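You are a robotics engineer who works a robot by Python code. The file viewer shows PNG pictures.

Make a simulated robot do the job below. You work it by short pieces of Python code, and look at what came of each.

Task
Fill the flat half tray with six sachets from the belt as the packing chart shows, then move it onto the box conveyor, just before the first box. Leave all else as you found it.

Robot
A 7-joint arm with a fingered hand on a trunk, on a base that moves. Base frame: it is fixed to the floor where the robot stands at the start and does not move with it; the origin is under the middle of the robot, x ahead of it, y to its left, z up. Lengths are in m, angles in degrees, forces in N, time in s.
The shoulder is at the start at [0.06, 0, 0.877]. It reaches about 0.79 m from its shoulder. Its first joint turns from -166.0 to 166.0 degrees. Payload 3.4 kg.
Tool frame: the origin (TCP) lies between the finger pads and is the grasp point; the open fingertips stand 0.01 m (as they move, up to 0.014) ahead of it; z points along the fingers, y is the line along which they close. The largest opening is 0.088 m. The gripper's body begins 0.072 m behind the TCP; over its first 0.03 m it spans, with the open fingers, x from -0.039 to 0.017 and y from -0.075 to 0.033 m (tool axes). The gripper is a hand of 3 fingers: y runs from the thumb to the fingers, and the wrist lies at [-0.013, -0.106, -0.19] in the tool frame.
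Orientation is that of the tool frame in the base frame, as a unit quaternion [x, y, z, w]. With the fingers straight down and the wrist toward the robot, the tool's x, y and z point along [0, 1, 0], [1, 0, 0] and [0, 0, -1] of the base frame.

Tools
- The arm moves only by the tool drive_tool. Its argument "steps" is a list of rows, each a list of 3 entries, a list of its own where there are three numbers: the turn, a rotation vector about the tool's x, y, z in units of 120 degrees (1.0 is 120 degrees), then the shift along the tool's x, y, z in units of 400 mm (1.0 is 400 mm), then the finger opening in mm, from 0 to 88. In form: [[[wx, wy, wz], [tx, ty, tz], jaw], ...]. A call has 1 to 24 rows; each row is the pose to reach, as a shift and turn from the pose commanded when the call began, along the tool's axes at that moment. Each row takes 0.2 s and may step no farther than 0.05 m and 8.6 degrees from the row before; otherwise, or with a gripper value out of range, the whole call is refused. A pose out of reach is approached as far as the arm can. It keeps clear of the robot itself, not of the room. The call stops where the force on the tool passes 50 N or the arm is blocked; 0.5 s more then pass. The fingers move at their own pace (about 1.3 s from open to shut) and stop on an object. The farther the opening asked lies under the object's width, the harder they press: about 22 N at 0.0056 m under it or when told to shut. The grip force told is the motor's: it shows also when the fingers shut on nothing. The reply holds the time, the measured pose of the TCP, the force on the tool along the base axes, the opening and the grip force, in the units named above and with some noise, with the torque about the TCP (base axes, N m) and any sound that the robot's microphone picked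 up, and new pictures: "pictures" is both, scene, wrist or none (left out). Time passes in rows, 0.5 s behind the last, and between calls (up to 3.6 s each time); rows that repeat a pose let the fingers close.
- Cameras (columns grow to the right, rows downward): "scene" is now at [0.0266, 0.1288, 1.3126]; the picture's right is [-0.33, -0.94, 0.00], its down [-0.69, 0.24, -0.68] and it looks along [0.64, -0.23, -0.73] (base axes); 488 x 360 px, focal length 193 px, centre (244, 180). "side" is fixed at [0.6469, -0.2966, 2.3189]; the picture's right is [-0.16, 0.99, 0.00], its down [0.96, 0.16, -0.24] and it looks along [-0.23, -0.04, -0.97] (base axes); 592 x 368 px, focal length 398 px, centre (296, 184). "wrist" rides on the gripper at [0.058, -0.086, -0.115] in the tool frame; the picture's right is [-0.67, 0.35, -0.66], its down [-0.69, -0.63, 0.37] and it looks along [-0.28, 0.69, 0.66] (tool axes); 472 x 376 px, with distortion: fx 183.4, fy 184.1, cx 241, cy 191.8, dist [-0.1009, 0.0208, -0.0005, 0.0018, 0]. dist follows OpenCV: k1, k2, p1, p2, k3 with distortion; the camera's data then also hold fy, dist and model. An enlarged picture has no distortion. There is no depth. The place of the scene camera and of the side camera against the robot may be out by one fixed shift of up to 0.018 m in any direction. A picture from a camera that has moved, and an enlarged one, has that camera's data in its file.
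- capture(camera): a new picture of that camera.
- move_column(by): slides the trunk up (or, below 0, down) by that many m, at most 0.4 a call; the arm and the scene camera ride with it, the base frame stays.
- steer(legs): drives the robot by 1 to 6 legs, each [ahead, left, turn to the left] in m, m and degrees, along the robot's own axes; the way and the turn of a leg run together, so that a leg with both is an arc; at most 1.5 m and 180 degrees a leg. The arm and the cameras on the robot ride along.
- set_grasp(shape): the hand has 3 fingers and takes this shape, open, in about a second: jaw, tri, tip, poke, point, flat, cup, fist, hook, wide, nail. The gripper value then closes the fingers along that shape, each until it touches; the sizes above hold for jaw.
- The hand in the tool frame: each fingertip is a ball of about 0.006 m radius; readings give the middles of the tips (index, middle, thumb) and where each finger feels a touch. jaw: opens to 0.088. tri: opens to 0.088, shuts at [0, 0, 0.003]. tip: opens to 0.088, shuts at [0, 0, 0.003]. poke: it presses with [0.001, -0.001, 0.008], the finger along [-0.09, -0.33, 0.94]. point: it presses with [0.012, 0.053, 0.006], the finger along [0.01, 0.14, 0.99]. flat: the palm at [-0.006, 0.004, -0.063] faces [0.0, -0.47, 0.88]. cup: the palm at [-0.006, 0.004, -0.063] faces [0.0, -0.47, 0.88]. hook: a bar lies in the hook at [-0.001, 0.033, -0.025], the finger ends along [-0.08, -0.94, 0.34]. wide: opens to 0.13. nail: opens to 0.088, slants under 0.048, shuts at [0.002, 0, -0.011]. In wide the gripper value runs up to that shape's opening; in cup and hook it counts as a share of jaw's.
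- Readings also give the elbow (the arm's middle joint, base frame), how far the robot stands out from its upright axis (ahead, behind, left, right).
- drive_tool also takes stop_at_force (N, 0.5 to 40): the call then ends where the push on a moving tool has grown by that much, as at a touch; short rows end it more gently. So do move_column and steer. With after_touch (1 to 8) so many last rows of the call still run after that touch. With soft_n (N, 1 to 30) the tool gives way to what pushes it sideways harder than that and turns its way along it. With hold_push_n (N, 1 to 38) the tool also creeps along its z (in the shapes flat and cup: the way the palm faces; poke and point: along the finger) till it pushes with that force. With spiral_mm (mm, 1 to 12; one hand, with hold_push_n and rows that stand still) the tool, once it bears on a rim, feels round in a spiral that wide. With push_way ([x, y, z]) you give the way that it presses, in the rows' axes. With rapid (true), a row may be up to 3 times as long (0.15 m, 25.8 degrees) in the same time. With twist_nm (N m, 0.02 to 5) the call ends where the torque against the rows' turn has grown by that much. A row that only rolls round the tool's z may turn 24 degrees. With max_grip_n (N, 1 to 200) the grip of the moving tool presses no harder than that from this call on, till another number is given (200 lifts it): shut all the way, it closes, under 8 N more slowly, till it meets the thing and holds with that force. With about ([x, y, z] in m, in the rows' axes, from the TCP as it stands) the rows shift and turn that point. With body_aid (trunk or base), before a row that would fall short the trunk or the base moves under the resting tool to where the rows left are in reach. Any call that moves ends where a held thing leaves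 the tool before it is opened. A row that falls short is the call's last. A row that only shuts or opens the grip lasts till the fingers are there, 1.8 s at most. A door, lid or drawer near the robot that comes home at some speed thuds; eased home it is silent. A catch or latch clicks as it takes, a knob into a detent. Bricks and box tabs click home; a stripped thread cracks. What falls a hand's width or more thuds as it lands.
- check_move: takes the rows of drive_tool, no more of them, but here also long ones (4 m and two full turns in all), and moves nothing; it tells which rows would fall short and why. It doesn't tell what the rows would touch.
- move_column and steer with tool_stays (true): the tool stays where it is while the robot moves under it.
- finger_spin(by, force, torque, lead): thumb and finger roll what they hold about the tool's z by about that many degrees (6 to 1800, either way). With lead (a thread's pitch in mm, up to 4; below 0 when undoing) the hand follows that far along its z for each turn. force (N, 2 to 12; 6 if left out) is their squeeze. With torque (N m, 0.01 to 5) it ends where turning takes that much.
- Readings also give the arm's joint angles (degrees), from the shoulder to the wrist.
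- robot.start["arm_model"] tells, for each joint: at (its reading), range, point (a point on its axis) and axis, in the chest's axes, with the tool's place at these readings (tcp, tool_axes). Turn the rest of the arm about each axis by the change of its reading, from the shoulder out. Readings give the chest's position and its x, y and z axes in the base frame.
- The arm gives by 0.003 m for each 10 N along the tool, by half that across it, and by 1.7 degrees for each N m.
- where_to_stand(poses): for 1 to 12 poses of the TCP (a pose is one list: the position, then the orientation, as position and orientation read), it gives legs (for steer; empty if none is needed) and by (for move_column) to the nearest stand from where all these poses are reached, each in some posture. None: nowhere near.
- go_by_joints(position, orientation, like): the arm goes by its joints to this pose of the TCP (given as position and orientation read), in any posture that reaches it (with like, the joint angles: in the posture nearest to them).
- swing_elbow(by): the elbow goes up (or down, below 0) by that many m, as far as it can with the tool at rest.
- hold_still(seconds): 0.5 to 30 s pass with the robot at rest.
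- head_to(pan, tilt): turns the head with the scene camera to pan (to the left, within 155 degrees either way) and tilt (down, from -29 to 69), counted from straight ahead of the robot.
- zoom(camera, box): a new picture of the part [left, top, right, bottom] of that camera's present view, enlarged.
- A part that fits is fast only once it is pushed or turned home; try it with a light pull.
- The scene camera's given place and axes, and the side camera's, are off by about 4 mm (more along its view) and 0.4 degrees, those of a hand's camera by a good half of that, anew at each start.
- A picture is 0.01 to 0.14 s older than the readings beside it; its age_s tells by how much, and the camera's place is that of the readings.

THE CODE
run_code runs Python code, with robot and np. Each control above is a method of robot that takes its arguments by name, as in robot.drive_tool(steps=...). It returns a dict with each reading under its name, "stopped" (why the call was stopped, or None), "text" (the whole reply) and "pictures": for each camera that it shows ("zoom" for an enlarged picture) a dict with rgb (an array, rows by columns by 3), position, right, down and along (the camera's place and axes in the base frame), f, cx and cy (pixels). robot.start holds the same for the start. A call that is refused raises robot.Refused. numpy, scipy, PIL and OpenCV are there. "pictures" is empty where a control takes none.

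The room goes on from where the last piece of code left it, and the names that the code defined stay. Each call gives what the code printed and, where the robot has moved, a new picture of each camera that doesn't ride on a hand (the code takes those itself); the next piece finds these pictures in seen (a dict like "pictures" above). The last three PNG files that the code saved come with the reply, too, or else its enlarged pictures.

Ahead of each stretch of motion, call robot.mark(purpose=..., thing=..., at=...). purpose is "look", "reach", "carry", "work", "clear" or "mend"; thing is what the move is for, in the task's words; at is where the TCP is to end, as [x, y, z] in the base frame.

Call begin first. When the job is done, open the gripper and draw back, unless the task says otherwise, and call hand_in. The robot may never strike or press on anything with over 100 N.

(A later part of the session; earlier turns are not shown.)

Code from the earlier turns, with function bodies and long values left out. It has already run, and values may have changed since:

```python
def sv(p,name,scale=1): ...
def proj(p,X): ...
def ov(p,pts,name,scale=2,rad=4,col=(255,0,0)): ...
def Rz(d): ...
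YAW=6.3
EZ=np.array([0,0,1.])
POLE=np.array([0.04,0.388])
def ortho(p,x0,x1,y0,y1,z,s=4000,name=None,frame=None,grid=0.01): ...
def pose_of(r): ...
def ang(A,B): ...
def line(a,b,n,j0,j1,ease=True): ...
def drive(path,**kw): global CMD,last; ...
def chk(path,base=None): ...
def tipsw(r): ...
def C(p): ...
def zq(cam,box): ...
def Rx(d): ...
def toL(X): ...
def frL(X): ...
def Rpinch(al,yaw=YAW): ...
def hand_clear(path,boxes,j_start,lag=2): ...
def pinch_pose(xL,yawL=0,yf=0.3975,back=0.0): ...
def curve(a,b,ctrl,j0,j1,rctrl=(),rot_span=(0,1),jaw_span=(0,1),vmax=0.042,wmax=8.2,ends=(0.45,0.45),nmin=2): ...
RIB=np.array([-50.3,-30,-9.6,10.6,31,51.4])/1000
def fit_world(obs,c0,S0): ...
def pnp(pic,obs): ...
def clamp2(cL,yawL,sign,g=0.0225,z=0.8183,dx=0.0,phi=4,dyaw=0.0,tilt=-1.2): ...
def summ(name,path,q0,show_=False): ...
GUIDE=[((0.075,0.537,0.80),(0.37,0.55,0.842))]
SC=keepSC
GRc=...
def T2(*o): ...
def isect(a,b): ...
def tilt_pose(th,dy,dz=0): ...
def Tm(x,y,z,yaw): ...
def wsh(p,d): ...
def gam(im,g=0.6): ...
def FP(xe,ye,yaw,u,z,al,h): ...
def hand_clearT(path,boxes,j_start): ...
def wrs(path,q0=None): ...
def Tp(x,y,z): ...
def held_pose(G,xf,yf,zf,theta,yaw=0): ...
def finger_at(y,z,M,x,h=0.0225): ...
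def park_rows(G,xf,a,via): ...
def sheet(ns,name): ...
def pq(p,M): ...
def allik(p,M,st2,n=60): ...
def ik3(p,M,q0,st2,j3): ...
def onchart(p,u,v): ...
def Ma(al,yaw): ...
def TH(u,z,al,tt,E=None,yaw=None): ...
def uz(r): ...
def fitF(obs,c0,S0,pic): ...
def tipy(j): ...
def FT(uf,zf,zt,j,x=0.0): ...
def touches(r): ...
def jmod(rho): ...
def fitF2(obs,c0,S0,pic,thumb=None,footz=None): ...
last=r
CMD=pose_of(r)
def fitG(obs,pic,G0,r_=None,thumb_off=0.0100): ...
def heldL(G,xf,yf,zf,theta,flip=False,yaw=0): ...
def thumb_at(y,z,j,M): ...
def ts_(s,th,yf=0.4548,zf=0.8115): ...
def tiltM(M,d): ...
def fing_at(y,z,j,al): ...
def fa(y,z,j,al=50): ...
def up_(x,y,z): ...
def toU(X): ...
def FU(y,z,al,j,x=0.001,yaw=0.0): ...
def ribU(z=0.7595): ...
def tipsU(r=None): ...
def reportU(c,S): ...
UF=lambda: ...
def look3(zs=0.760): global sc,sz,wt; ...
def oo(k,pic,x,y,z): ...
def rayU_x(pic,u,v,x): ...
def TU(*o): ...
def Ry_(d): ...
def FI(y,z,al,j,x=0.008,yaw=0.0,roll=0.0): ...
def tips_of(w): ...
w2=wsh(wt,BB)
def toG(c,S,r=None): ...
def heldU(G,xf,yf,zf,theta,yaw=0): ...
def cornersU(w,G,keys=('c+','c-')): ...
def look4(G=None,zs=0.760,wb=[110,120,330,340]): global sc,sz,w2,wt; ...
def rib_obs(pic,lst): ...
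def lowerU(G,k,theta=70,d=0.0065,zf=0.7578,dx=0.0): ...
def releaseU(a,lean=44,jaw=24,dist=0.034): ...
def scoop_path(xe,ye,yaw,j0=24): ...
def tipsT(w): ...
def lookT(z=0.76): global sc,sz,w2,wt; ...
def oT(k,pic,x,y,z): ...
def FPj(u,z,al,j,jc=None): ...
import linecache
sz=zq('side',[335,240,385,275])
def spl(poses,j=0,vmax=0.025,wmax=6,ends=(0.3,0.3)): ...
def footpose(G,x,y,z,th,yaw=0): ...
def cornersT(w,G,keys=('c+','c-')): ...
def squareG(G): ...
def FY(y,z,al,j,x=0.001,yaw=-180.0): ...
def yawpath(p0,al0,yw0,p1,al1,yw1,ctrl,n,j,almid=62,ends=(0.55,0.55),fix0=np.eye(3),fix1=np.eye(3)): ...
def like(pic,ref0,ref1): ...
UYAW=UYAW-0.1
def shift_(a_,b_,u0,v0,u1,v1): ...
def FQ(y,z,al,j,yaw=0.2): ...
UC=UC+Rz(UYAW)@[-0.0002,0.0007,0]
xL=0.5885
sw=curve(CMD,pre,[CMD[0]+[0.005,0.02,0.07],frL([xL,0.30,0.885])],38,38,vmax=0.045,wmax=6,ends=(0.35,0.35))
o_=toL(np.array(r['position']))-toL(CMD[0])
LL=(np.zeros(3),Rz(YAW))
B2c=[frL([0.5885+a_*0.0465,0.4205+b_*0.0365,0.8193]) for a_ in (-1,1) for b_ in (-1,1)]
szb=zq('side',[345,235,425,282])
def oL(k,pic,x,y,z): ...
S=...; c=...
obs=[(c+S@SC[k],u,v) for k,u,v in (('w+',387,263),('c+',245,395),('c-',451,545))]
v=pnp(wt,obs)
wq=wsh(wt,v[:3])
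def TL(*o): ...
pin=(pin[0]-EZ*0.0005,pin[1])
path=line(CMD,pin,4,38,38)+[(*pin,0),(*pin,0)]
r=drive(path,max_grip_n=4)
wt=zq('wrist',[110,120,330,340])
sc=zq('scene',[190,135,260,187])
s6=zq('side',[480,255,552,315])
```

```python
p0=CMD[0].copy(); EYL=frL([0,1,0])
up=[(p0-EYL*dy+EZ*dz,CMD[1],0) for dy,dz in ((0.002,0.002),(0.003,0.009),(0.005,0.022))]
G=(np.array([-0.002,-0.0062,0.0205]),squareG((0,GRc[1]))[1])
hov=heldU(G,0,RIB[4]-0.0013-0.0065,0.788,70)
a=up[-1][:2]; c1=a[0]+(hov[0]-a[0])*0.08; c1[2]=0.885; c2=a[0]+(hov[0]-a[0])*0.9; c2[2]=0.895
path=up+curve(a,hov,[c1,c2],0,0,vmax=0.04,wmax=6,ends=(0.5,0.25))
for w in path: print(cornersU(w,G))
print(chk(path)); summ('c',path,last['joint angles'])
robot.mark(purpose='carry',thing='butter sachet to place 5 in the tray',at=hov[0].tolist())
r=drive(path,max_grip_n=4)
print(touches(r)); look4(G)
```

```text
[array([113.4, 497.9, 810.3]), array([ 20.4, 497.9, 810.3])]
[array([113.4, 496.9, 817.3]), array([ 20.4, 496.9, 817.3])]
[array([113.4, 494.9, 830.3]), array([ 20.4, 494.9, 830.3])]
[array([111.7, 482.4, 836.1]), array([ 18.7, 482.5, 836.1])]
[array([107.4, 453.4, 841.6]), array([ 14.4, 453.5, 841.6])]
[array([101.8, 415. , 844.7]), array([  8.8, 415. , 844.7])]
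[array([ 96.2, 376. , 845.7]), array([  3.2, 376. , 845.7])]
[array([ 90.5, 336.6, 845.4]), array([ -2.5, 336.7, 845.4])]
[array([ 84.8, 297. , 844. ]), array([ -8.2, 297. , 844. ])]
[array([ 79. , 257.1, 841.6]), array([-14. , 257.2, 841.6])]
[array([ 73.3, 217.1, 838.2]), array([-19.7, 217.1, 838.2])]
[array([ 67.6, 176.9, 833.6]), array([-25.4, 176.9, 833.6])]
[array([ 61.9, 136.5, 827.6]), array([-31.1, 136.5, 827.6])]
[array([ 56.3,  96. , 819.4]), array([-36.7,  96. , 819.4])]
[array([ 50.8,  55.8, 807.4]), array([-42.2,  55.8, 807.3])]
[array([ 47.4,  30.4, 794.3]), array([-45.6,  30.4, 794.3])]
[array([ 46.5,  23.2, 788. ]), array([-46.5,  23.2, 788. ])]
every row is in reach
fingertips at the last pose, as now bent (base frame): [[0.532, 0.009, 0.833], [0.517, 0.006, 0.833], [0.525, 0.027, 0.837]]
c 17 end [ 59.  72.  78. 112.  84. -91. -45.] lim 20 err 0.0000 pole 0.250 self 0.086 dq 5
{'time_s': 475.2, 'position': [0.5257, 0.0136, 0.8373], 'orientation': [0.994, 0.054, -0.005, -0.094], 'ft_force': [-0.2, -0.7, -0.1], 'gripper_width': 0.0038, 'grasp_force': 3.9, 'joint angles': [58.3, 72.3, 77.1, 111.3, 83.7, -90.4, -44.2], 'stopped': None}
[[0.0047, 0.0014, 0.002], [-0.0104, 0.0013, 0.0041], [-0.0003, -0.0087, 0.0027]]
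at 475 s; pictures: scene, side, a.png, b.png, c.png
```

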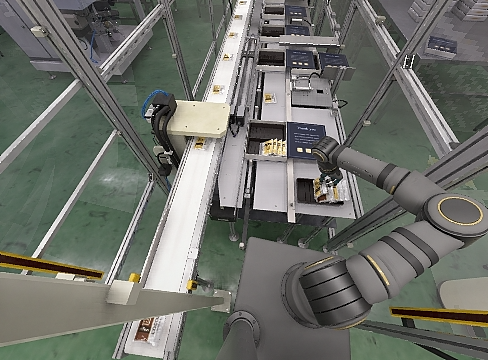

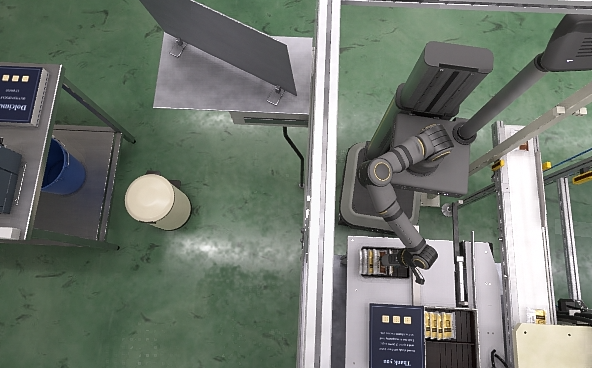

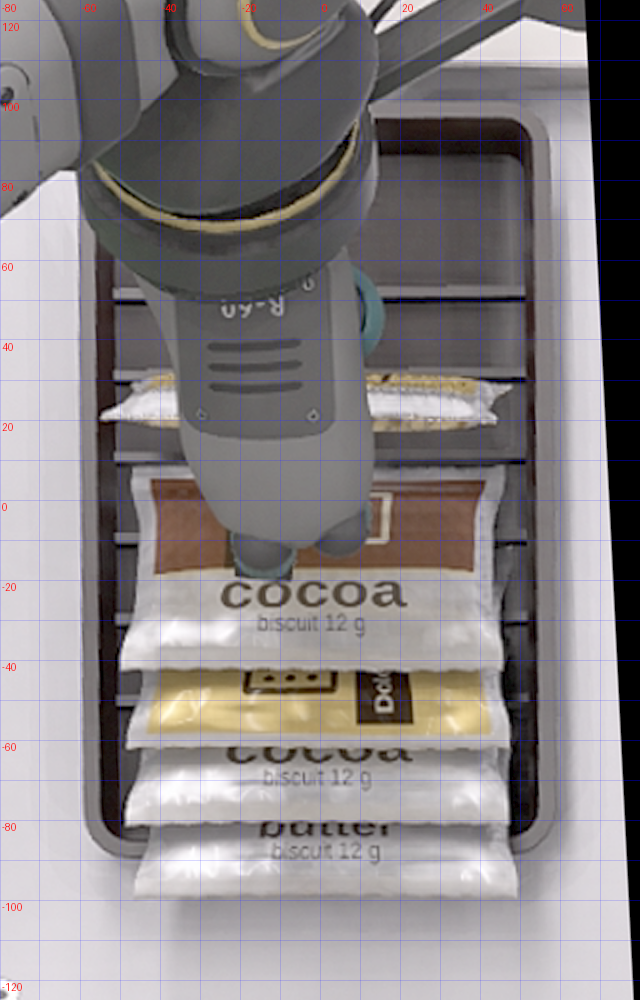

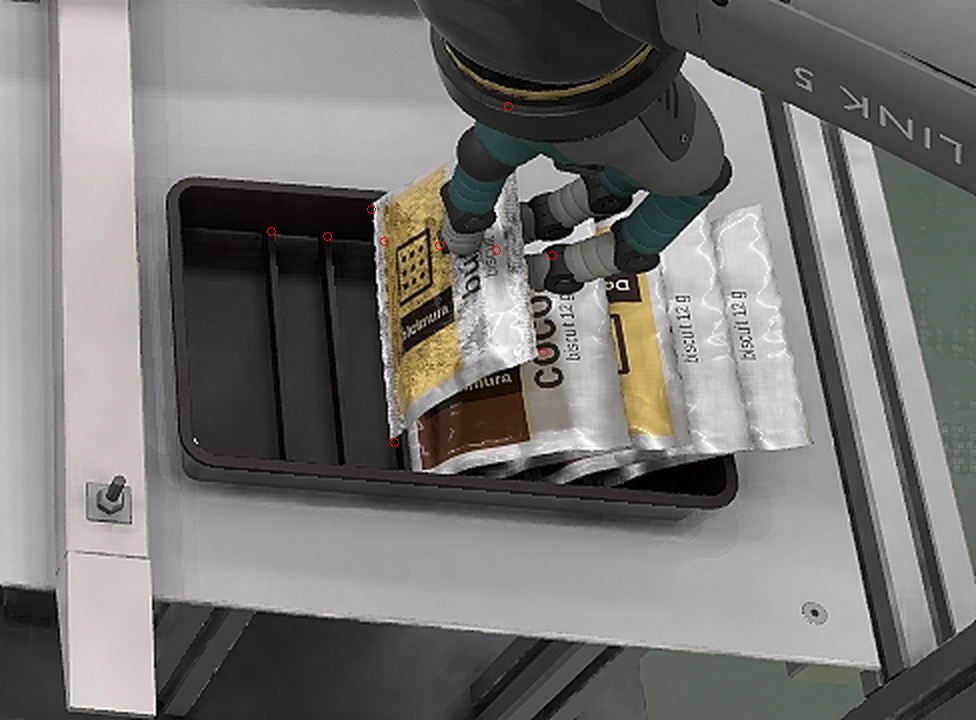

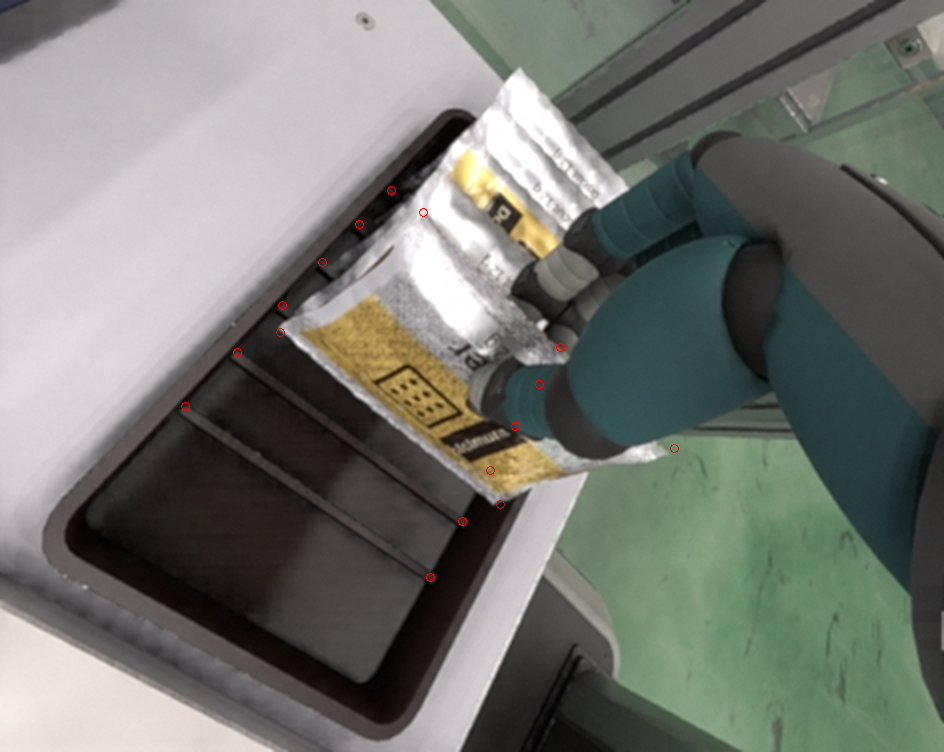

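```python
ob=[oo('c+',sz,48,28.7,.76),oo('w-',sz,-55.3,21,.76),oo('w+',sz,44,20,.76),('c+',sc,373,201),('c-',sc,391,439),('w-',sc,540,353)]
c,S=fit_world(ob,up_(0,0.01,0.822),Rz(UYAW)@Rx(-72)); reportU(c,S)
c,S=fit_world(ob+[('c+',w2,277,328),('c-',w2,494,503),('w-',w2,668,452)],up_(0,0.01,0.822),Rz(UYAW)@Rx(-72)); reportU(c,S); G=toG(c,S)
print([(G[1].T@(np.array(t)-G[0])*1000).round(1) for t in last['fingertips']])
path,plc=lowerU(G,4,theta=70,zf=0.7615,d=0.007)
```

```text
res [ 0.4  0.  -0.1  0.3 -0.  -0.2  0.4  0.4  0.2 -0.4 -0.2  0.2]
c+ [ 48.7  22.8 787.5]
c- [-44.3  24.2 785. ]
w+ [ 46.4  -1.6 856.3]
w- [-46.5  -0.2 853.8]
tilt 70.5
res [ 0.5  0.  -0.1  0.4  0.1 -0.1  0.   0.7 -0.  -0.2 -0.4  0.3  0.1 -0.5 -0.2 -0.1  0.7 -0.2]
c+ [ 48.7  23.  787.1]
c- [-44.3  24.3 784.7]
w+ [ 46.5  -1.4 855.9]
w- [-46.4  -0.1 853.5]
tilt 70.5
G [-1.  -6.4 20.5] angle -8.7 x axis [ 1.     0.007 -0.028]
[array([  5.9, -18.9,  -9. ]), array([ -8. , -18.4,  -9.3]), array([  1.1, -17. ,   9.2])]
[array([ 47.5,  22.8, 785.1]), array([-45.5,  23.3, 784. ])]
[array([ 46.6,  22.9, 779.5]), array([-46.4,  22.9, 779.5])]
[array([ 46.5,  22.8, 773.5]), array([-46.5,  22.8, 773.5])]
[array([ 46.5,  22.7, 767.5]), array([-46.5,  22.7, 767.5])]
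[array([ 46.5,  22.7, 763.3]), array([-46.5,  22.7, 763.3])]
[array([ 46.5,  22.7, 761.5]), array([-46.5,  22.7, 761.5])]
at 475 s; pictures: none, as the robot has not moved
```

```python
robot.mark(purpose='carry',thing='butter sachet into place 5',at=plc[0].tolist())
r=drive(path)
p,M=pose_of(r); print('foot',cornersU((p,M),G), touches(r))
look4(G)
```

```text
{'time_s': 476.9, 'position': [0.5267, 0.0122, 0.8118], 'orientation': [0.993, 0.058, -0.018, -0.097], 'ft_force': [-0.2, -0.1, -0.6], 'gripper_width': 0.0038, 'grasp_force': 3.5, 'joint angles': [57.2, 74.7, 74.1, 109.8, 81.6, -89.1, -45.2], 'stopped': None}
foot [array([ 48. ,  22.4, 760.6]), array([-45. ,  22.7, 760.5])] [[0.0045, 0.0003, 0.0025], [-0.0097, 0.0013, 0.004], [-0.0008, -0.0081, 0.0032]]
at 477 s; pictures: scene, side, a.png, b.png, c.png
```

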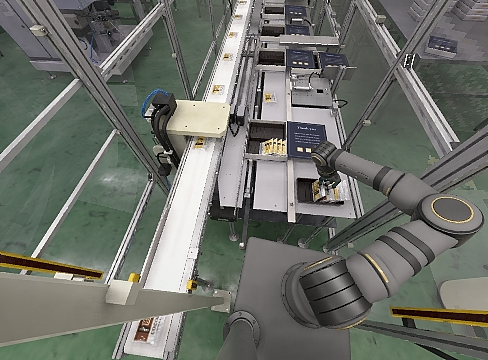

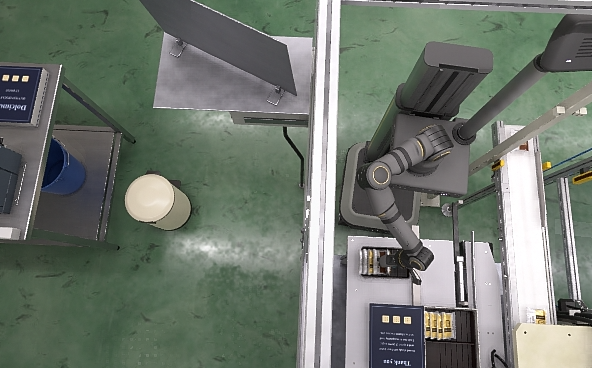

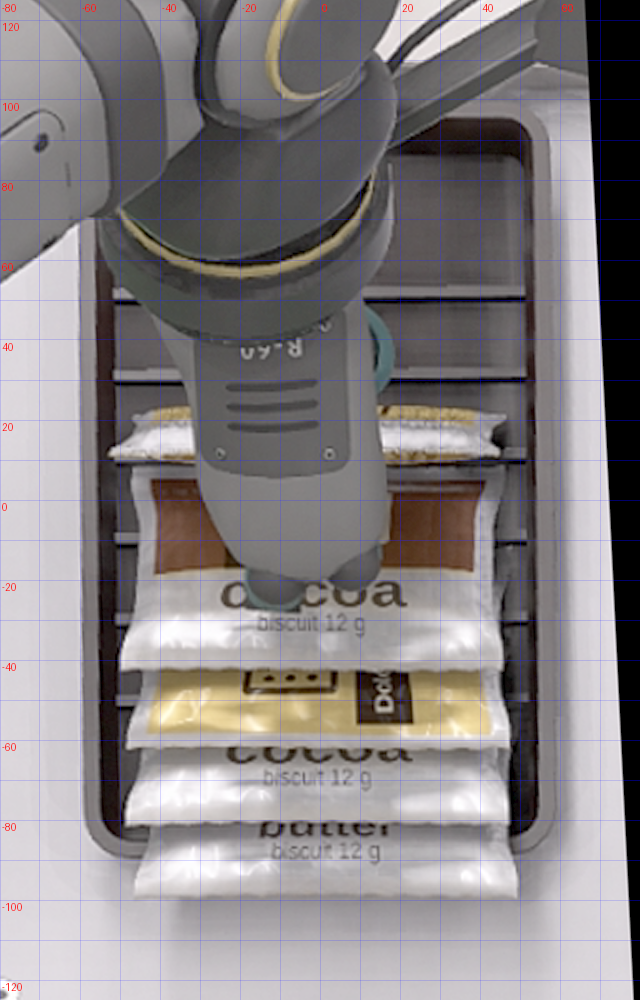

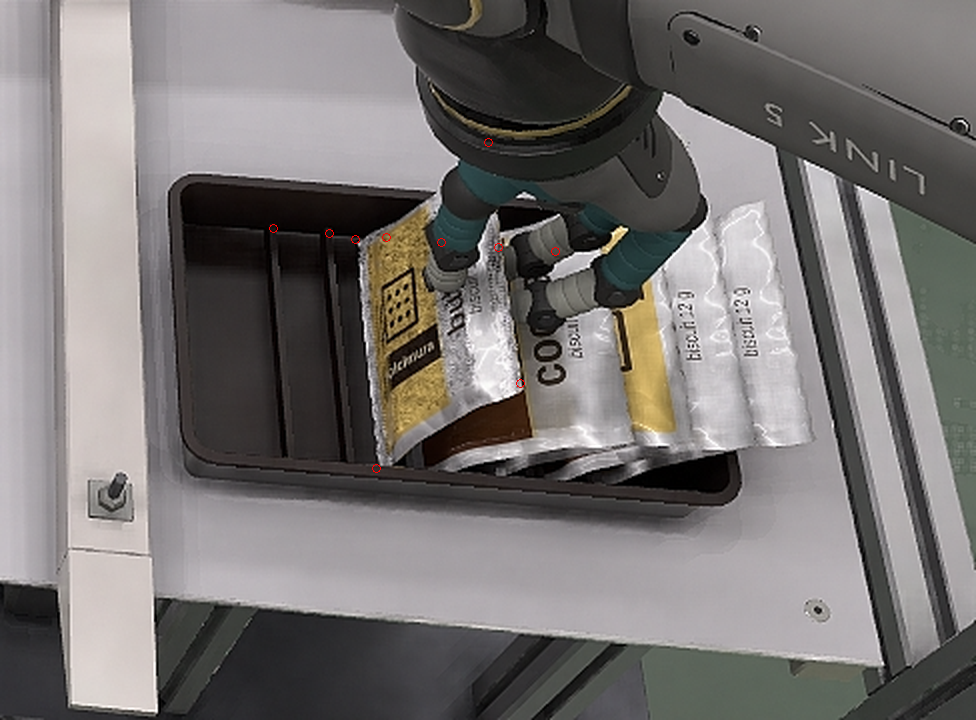

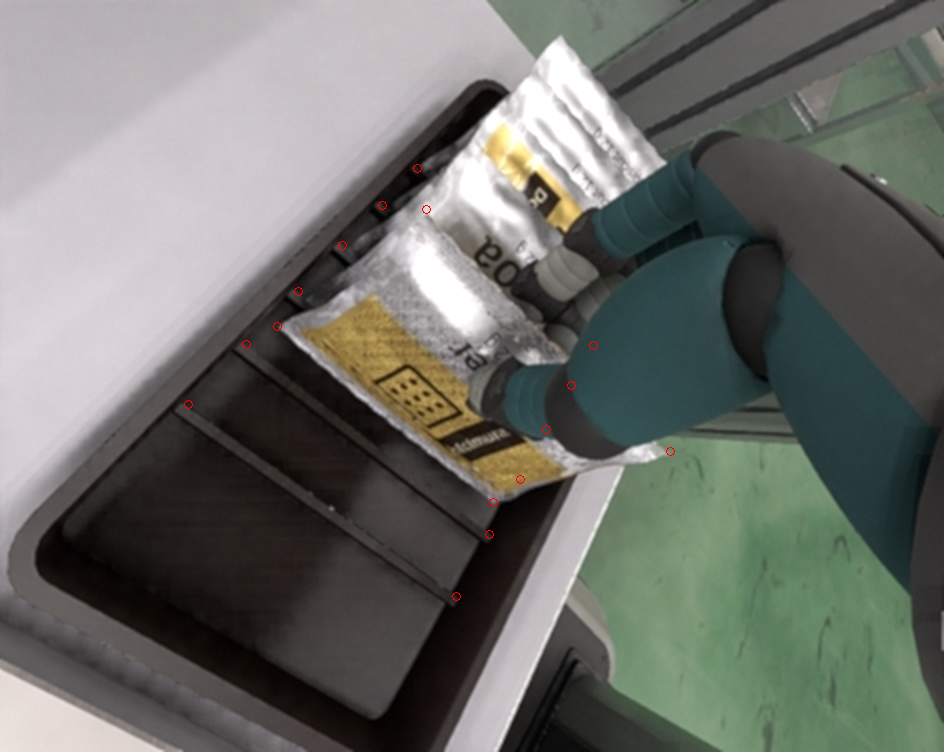

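```python
a=(CMD[0]+Rz(UYAW)@[0,0.0012,-0.0023],CMD[1])
path=[(*a,0)]+releaseU(a,lean=42,jaw=23,dist=0.027)
robot.mark(purpose='clear',thing='butter sachet in place 5',at=path[-1][0].tolist())
r=drive(path)
print(touches(r),tipsU())
look4()
```

```text
{'time_s': 479.6, 'position': [0.53, -0.0051, 0.8271], 'orientation': [0.993, 0.059, -0.018, -0.097], 'ft_force': [-0.9, 0.3, -0.7], 'gripper_width': 0.0218, 'grasp_force': 0.0, 'joint angles': [59.7, 72.8, 75.5, 109.2, 83.1, -88.8, -48.8], 'stopped': None}
[None, None, None] [array([  9.6, -34.1, 822.5]), array([ -4.8, -34.8, 822.9]), array([  4. ,  -0.2, 829.6])]
at 480 s; pictures: scene, side, a.png, b.png, c.png
```

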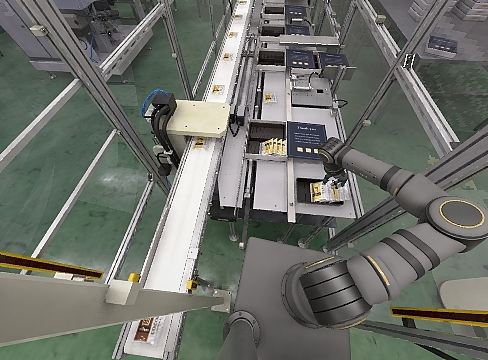

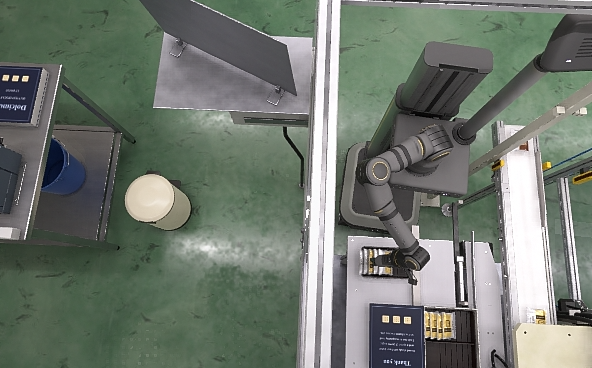

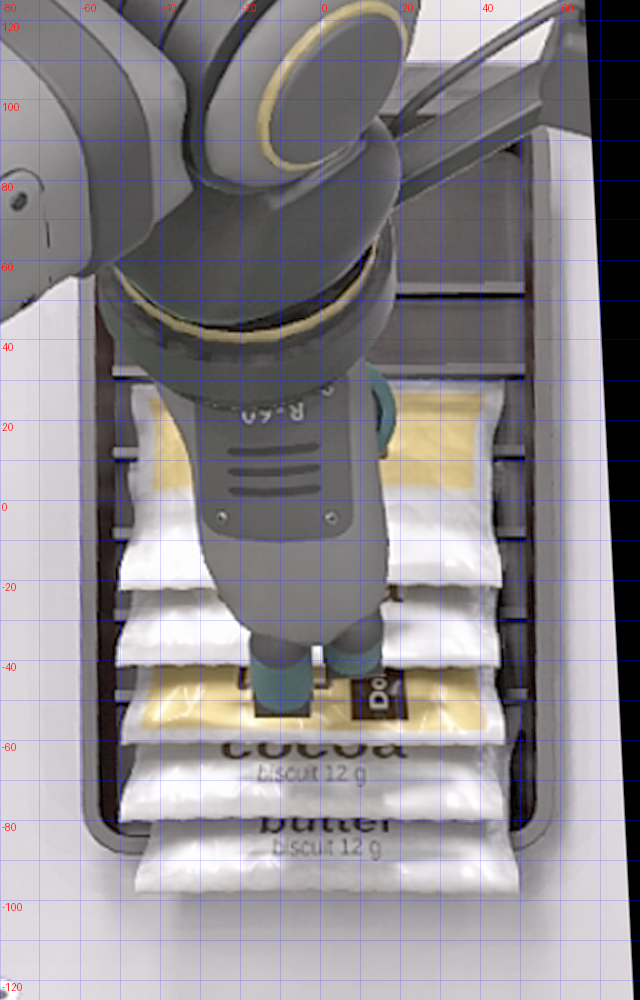

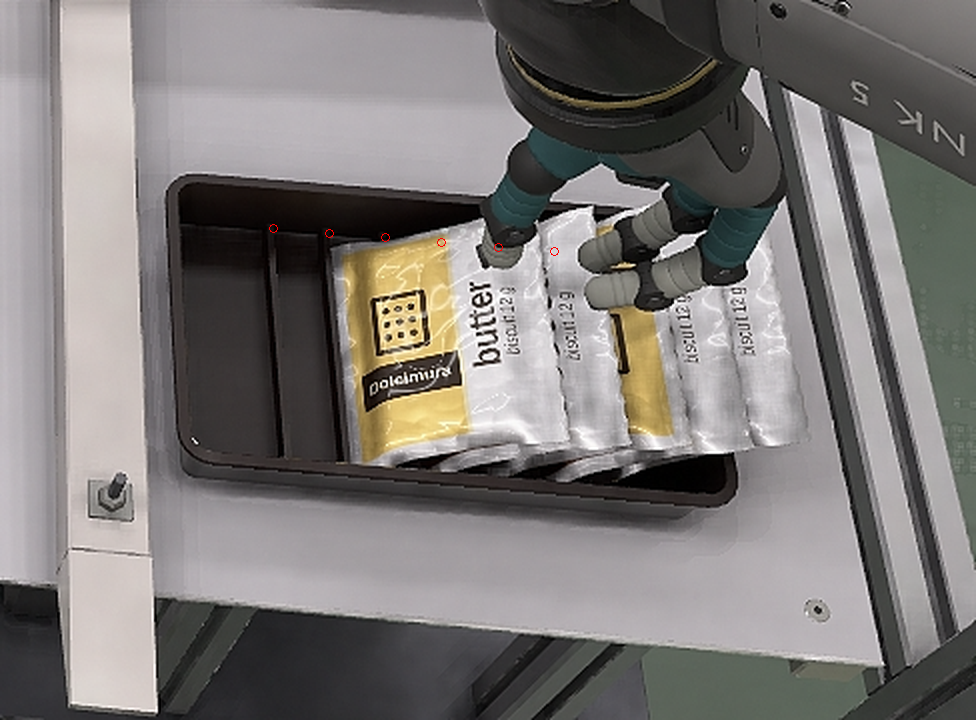

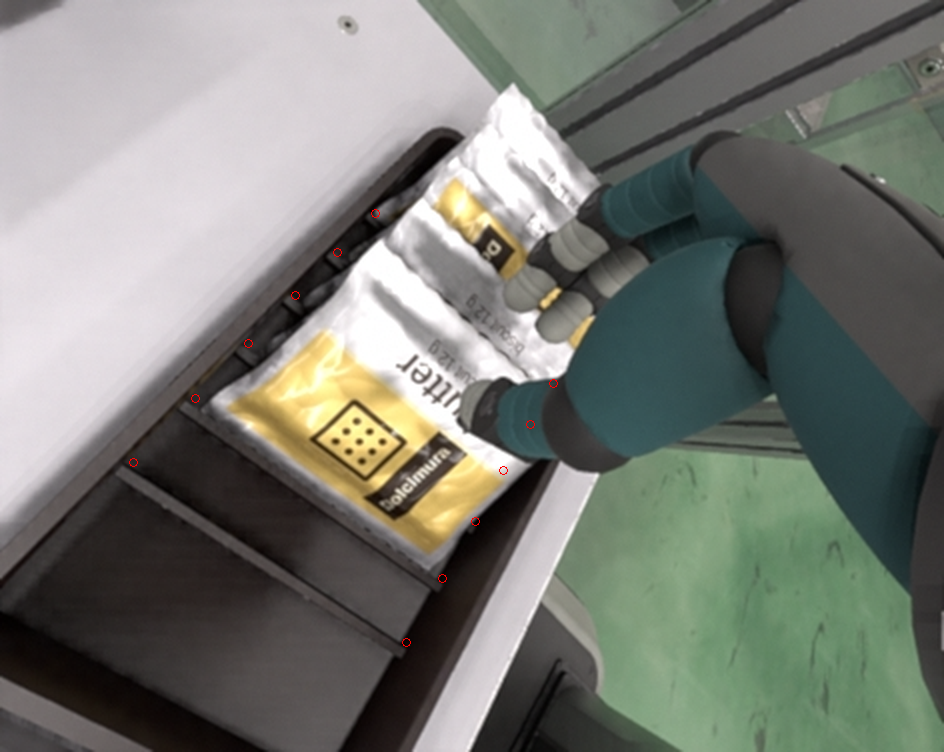

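```python
UC=UC+Rz(UYAW)@[0,0.0013,0]
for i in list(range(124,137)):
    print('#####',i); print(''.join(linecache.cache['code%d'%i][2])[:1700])
```

```text
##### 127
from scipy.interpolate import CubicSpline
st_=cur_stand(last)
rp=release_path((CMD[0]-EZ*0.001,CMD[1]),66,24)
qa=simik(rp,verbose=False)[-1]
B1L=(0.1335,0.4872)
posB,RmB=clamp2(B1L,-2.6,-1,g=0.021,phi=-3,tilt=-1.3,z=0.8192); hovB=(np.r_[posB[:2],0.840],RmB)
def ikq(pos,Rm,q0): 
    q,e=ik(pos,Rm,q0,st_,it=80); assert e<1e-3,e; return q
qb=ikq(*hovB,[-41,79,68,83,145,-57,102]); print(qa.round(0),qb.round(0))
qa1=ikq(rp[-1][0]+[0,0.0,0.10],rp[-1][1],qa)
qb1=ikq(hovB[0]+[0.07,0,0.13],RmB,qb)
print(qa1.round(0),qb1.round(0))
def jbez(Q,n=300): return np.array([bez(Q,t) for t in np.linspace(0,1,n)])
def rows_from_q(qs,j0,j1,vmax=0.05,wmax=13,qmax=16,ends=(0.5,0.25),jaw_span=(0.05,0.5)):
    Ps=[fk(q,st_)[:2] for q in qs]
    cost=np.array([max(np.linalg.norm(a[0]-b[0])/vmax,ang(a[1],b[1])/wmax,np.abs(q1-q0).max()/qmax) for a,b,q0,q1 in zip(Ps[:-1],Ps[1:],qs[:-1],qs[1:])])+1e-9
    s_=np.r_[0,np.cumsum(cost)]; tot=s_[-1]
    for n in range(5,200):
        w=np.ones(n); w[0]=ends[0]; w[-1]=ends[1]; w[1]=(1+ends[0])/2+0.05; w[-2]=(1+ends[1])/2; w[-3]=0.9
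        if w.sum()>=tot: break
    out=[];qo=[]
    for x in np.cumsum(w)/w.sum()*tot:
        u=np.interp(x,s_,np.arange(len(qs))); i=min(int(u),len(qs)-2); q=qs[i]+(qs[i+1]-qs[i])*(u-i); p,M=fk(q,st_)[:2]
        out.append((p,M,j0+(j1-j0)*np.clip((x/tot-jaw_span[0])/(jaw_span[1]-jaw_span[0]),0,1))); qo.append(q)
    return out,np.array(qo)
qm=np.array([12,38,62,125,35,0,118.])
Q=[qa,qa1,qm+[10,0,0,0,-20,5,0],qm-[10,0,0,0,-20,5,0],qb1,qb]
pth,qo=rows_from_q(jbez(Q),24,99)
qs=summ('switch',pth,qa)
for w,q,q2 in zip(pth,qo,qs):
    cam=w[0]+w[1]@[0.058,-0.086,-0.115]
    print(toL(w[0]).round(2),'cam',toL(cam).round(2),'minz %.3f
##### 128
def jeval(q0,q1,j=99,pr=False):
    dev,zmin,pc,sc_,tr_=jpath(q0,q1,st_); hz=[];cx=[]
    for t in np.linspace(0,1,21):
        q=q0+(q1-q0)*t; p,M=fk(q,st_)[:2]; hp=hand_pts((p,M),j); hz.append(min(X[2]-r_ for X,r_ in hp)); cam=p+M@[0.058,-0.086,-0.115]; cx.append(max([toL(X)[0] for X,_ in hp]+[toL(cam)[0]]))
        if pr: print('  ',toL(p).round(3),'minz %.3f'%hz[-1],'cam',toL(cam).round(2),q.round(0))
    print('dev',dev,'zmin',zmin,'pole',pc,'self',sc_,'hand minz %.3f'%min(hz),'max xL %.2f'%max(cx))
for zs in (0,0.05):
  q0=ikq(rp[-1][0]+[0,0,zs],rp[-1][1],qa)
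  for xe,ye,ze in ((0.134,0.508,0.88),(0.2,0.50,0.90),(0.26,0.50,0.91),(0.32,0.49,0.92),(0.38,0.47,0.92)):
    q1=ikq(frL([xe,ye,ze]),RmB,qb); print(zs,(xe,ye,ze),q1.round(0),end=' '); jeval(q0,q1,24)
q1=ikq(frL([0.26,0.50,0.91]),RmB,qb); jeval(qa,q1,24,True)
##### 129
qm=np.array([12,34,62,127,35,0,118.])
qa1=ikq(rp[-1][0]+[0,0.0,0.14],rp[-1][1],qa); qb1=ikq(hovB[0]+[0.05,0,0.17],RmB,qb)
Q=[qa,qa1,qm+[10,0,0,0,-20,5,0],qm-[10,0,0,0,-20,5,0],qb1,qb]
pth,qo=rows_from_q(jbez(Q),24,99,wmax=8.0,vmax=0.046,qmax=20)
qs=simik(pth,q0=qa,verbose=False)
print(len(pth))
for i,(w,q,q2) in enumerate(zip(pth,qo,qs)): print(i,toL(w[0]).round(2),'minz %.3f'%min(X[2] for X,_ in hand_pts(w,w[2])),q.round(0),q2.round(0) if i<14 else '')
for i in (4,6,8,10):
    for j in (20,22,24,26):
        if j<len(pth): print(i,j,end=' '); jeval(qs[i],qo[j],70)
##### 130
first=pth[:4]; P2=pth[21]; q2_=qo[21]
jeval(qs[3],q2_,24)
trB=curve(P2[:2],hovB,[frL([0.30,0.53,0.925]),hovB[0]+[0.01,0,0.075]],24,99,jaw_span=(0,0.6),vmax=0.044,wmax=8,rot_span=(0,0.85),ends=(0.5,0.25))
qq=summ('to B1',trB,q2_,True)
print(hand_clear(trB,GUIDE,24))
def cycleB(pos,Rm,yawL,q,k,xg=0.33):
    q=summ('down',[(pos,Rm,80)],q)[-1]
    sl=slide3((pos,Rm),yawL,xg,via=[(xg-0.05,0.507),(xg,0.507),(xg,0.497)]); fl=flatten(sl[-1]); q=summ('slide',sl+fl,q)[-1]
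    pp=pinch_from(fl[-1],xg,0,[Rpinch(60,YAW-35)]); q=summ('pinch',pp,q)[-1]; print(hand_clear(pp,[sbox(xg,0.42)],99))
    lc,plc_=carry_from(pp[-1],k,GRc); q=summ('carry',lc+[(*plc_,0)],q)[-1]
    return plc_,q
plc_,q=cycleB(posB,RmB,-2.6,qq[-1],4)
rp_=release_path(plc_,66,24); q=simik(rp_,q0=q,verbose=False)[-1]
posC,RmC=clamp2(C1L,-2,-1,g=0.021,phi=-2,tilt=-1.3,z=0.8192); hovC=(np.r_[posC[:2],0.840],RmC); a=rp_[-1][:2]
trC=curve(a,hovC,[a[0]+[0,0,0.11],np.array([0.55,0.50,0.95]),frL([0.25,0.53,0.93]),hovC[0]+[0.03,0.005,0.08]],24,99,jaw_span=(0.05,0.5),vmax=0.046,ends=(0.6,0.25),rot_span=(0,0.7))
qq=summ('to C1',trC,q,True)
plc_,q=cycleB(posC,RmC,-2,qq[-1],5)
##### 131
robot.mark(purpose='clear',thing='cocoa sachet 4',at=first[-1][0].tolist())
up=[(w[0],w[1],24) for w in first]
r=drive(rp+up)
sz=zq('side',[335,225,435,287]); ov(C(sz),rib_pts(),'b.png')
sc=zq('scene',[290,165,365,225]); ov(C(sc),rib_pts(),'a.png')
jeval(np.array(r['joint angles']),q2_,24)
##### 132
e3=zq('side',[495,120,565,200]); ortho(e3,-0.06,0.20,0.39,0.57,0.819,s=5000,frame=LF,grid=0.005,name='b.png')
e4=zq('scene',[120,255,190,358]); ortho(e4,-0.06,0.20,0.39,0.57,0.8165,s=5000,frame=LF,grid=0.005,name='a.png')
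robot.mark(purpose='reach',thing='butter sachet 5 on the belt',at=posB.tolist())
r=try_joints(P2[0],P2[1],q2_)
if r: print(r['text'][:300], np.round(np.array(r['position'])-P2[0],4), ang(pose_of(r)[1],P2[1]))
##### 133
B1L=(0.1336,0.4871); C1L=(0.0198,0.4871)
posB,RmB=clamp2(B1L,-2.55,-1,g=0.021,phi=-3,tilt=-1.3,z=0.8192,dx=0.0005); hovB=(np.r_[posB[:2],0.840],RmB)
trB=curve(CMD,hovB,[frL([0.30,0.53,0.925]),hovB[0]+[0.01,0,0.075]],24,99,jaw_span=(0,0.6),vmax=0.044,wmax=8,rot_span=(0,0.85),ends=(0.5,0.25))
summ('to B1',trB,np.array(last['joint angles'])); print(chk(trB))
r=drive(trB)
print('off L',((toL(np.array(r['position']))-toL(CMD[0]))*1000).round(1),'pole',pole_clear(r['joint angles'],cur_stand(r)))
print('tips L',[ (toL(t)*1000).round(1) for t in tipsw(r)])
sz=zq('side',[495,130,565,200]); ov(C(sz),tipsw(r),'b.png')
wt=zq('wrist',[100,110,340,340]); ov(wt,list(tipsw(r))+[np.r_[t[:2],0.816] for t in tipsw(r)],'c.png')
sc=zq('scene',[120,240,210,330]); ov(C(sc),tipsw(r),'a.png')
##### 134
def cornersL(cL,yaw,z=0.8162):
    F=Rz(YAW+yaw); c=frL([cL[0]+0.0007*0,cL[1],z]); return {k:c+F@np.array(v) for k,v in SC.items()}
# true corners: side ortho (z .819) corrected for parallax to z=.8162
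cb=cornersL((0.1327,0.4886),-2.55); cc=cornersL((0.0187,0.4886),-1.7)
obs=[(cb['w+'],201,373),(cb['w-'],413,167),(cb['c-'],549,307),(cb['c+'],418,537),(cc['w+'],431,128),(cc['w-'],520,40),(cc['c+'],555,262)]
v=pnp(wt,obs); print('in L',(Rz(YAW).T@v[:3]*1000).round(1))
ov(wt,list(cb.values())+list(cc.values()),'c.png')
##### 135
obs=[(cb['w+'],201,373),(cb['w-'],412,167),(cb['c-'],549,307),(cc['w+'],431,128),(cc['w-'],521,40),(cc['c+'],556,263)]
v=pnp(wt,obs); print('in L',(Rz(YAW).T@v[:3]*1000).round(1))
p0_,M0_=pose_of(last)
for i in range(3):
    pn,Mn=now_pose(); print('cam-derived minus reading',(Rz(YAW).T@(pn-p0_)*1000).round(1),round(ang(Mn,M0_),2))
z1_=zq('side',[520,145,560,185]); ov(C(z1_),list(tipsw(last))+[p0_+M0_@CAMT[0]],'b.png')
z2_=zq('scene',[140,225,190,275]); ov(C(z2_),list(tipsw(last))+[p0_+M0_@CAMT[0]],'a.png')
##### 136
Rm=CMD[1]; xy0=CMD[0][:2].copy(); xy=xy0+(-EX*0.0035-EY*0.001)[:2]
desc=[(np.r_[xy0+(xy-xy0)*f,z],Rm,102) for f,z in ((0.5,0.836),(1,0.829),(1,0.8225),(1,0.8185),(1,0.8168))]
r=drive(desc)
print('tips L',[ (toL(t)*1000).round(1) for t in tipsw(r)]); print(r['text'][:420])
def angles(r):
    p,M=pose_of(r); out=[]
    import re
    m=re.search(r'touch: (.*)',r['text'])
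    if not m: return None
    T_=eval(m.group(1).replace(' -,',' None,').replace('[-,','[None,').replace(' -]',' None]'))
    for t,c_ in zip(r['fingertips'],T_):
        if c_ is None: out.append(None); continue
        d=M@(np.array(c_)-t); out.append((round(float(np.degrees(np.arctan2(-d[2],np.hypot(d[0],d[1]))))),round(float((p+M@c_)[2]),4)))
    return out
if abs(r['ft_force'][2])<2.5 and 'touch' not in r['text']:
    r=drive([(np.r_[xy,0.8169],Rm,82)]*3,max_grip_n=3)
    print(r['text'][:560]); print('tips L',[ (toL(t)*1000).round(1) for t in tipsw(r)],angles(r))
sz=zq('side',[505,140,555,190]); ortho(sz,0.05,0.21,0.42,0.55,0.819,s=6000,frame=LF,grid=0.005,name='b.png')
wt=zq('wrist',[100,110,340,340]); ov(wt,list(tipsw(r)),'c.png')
at 480 s; pictures: none, as the robot has not moved
```

```python
print(GUIDE,POLE)
e3=zq('side',[490,112,550,170]); ortho(e3,-0.06,0.16,0.39,0.58,0.8162,s=4500,frame=LL,name='a.png')
e4=zq('scene',[112,295,192,358]); ortho(e4,-0.06,0.16,0.39,0.58,0.8162,s=4500,frame=LL,name='b.png')
C1L=(0.0192,0.4880)
posC,RmC=clamp2(C1L,-1.7,-1,g=0.021,phi=-2,tilt=-1.3,z=0.8192); hovC=(np.r_[posC[:2],0.840],RmC); a=CMD
trC=curve(a,hovC,[a[0]+[0,0,0.11],np.array([0.55,0.50,0.95]),frL([0.25,0.53,0.93]),hovC[0]+[0.03,0.005,0.08]],24,99,jaw_span=(0.05,0.5),vmax=0.046,ends=(0.6,0.25),rot_span=(0,0.7))
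qq=summ('to C1',trC,np.array(last['joint angles']),True); print(len(trC)); print(hand_clear(trC,GUIDE,24))
```

```text
[((0.075, 0.537, 0.8), (0.37, 0.55, 0.842))] [0.04  0.388]
to C1 22 end [-50.  77.  73.  90. 139. -51. 113.] lim 0 err 0.0000 pole 0.016 self 0.123 dq 10
    [ 0.525 -0.054  0.853] [ 58.  71.  79. 108.  88. -94. -45.] pole 0.249
    [ 0.527 -0.022  0.875] [  52.   70.   81.  105.   93. -100.  -37.] pole 0.249
    [0.527 0.02  0.891] [  45.   70.   82.  102.   99. -105.  -28.] pole 0.249
    [0.523 0.064 0.902] [  37.   70.   83.   98.  104. -109.  -18.] pole 0.249
    [0.517 0.109 0.911] [  30.   70.   83.   94.  110. -112.   -8.] pole 0.249
    [0.507 0.153 0.918] [  22.   71.   83.   90.  115. -114.    2.] pole 0.249
    [0.494 0.196 0.923] [  15.   71.   83.   86.  120. -115.   12.] pole 0.249
    [0.477 0.238 0.926] [   8.   72.   83.   82.  124. -114.   22.] pole 0.249
    [0.456 0.279 0.929] [   2.   73.   83.   79.  129. -113.   32.] pole 0.249
    [0.432 0.317 0.93 ] [  -4.   73.   83.   76.  133. -111.   41.] pole 0.249
    [0.404 0.353 0.931] [  -9.   74.   83.   75.  136. -108.   51.] pole 0.227
    [0.372 0.386 0.93 ] [ -13.   74.   83.   74.  139. -103.   60.] pole 0.188
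    [0.338 0.415 0.928] [-17.  74.  83.  75. 142. -98.  69.] pole 0.152
    [0.3   0.441 0.926] [-20.  75.  83.  77. 143. -92.  77.] pole 0.119
    [0.26  0.463 0.922] [-23.  74.  83.  80. 144. -85.  85.] pole 0.093
    [0.219 0.481 0.917] [-26.  74.  82.  83. 145. -77.  94.] pole 0.078
    [0.176 0.494 0.911] [-30.  74.  81.  86. 145. -71. 100.] pole 0.072
    [0.132 0.504 0.902] [-35.  74.  80.  87. 144. -66. 104.] pole 0.075
    [0.088 0.509 0.89 ] [-40.  74.  79.  89. 143. -61. 108.] pole 0.060
    [0.047 0.51  0.871] [-46.  75.  76.  90. 141. -56. 112.] pole 0.031
    [0.025 0.509 0.85 ] [-49.  76.  74.  90. 139. -52. 113.] pole 0.018
    [0.02  0.509 0.84 ] [-50.  77.  73.  90. 139. -51. 113.] pole 0.016
22
[581 551 512 472 430 389 348 307 268 229 193 159 131 112  97  82  68  57  47  32  23  23]
at 480 s; pictures: a.png, b.png
```

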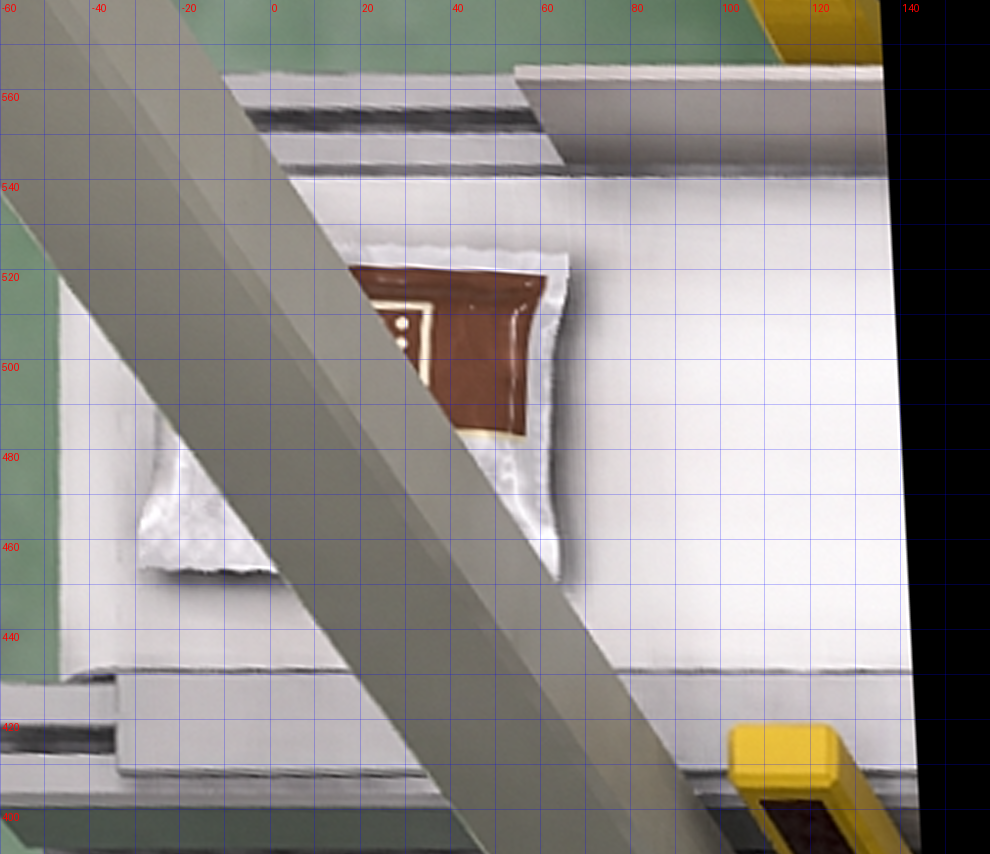

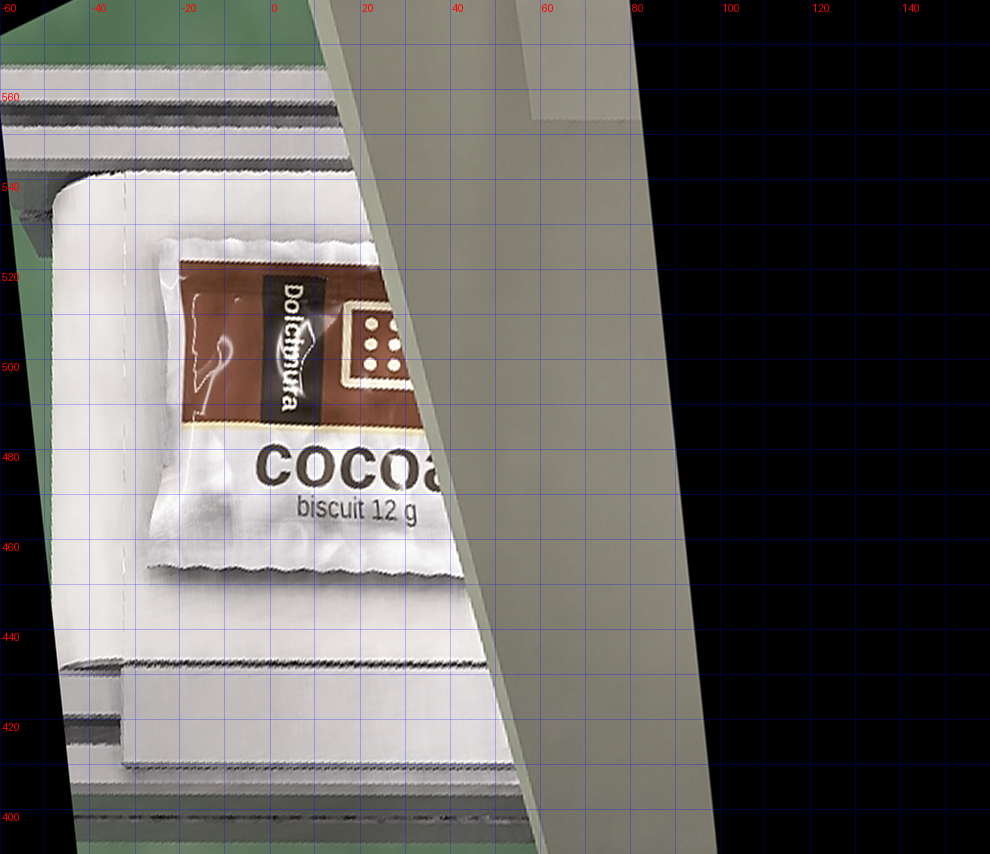

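```python
C1L=(0.0190,0.4880)
posC,RmC=clamp2(C1L,-1.7,-1,g=0.021,phi=-2,tilt=-1.3,z=0.8192); hovC=(np.r_[posC[:2],0.842],RmC)
for alm,span in ((50,0.9),(55,0.85),(45,0.95)):
    trC=curve(a,hovC,[a[0]+[0,0.02,0.09],np.array([0.55,0.50,0.93]),frL([0.25,0.53,0.925]),hovC[0]+[0.03,0.005,0.075]],24,99,rctrl=[Rpinch(alm,YAW-50)],jaw_span=(0.05,0.5),vmax=0.046,ends=(0.5,0.25),rot_span=(0,span))
    qq=summ('to C1',trC,np.array(last['joint angles']),alm==50)
    print(hand_clear(trC,GUIDE+[((0.11,0.385,0.8),(0.14,0.41,0.85)),((0.11,0.555,0.8),(0.14,0.59,0.86))],24))
```

```text
to C1 22 end [-48.  82.  78.  90. 131. -54. 118.] lim 16 err 0.0000 pole 0.016 self 0.125 dq 10
    [ 0.525 -0.053  0.846] [ 60.  72.  79. 110.  87. -91. -46.] pole 0.249
    [ 0.527 -0.021  0.864] [ 58.  72.  82. 109.  91. -94. -39.] pole 0.249
    [0.528 0.022 0.879] [ 53.  72.  85. 109.  96. -96. -30.] pole 0.249
    [0.525 0.066 0.889] [ 47.  72.  87. 108. 100. -98. -20.] pole 0.249
    [0.519 0.11  0.897] [ 41.  72.  88. 108. 103. -99. -10.] pole 0.249
    [0.509 0.154 0.903] [ 35.  72.  89. 106. 106. -99.  -0.] pole 0.249
    [0.496 0.198 0.908] [ 28.  71.  90. 105. 110. -99.  10.] pole 0.249
    [0.48  0.24  0.912] [ 22.  71.  90. 103. 112. -98.  19.] pole 0.249
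    [0.459 0.28  0.915] [ 15.  71.  89. 101. 115. -97.  29.] pole 0.249
    [0.435 0.318 0.917] [  8.  71.  89.  99. 118. -96.  38.] pole 0.249
    [0.407 0.354 0.918] [  1.  71.  89.  97. 120. -95.  47.] pole 0.236
    [0.375 0.387 0.919] [ -6.  71.  88.  94. 122. -93.  56.] pole 0.195
    [0.34  0.416 0.918] [-13.  71.  87.  92. 124. -91.  64.] pole 0.155
    [0.303 0.442 0.917] [-19.  72.  87.  90. 126. -88.  73.] pole 0.118
    [0.263 0.463 0.915] [-24.  73.  86.  88. 128. -85.  81.] pole 0.086
    [0.221 0.481 0.911] [-30.  73.  86.  87. 130. -82.  88.] pole 0.063
    [0.178 0.494 0.906] [-34.  75.  85.  87. 131. -78.  96.] pole 0.055
    [0.134 0.503 0.899] [-38.  76.  84.  87. 132. -73. 103.] pole 0.063
    [0.09  0.509 0.889] [-42.  78.  83.  88. 133. -67. 110.] pole 0.061
    [0.048 0.51  0.872] [-44.  80.  82.  90. 133. -59. 116.] pole 0.031
    [0.025 0.509 0.852] [-47.  82.  79.  90. 131. -56. 118.] pole 0.018
    [0.02  0.509 0.842] [-48.  82.  78.  90. 131. -54. 118.] pole 0.016
[558 539 511 469 427 384 342 301 261 223 186 154 127 107  79  65  62  51  46  32  23  23]
to C1 22 end [-48.  82.  78.  90. 132. -54. 117.] lim 14 err 0.0000 pole 0.016 self 0.125 dq 10
[558 539 512 470 427 385 343 302 262 224 187 154 127 108  81  70  63  52  46  32  23  23]
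to C1 22 end [-48.  83.  79.  90. 129. -55. 118.] lim 17 err 0.0000 pole 0.016 self 0.125 dq 10
[558 539 511 469 426 383 341 300 260 221 185 153 127 105  77  60  61  49  46  32  23  23]
at 480 s; pictures: none, as the robot has not moved
```

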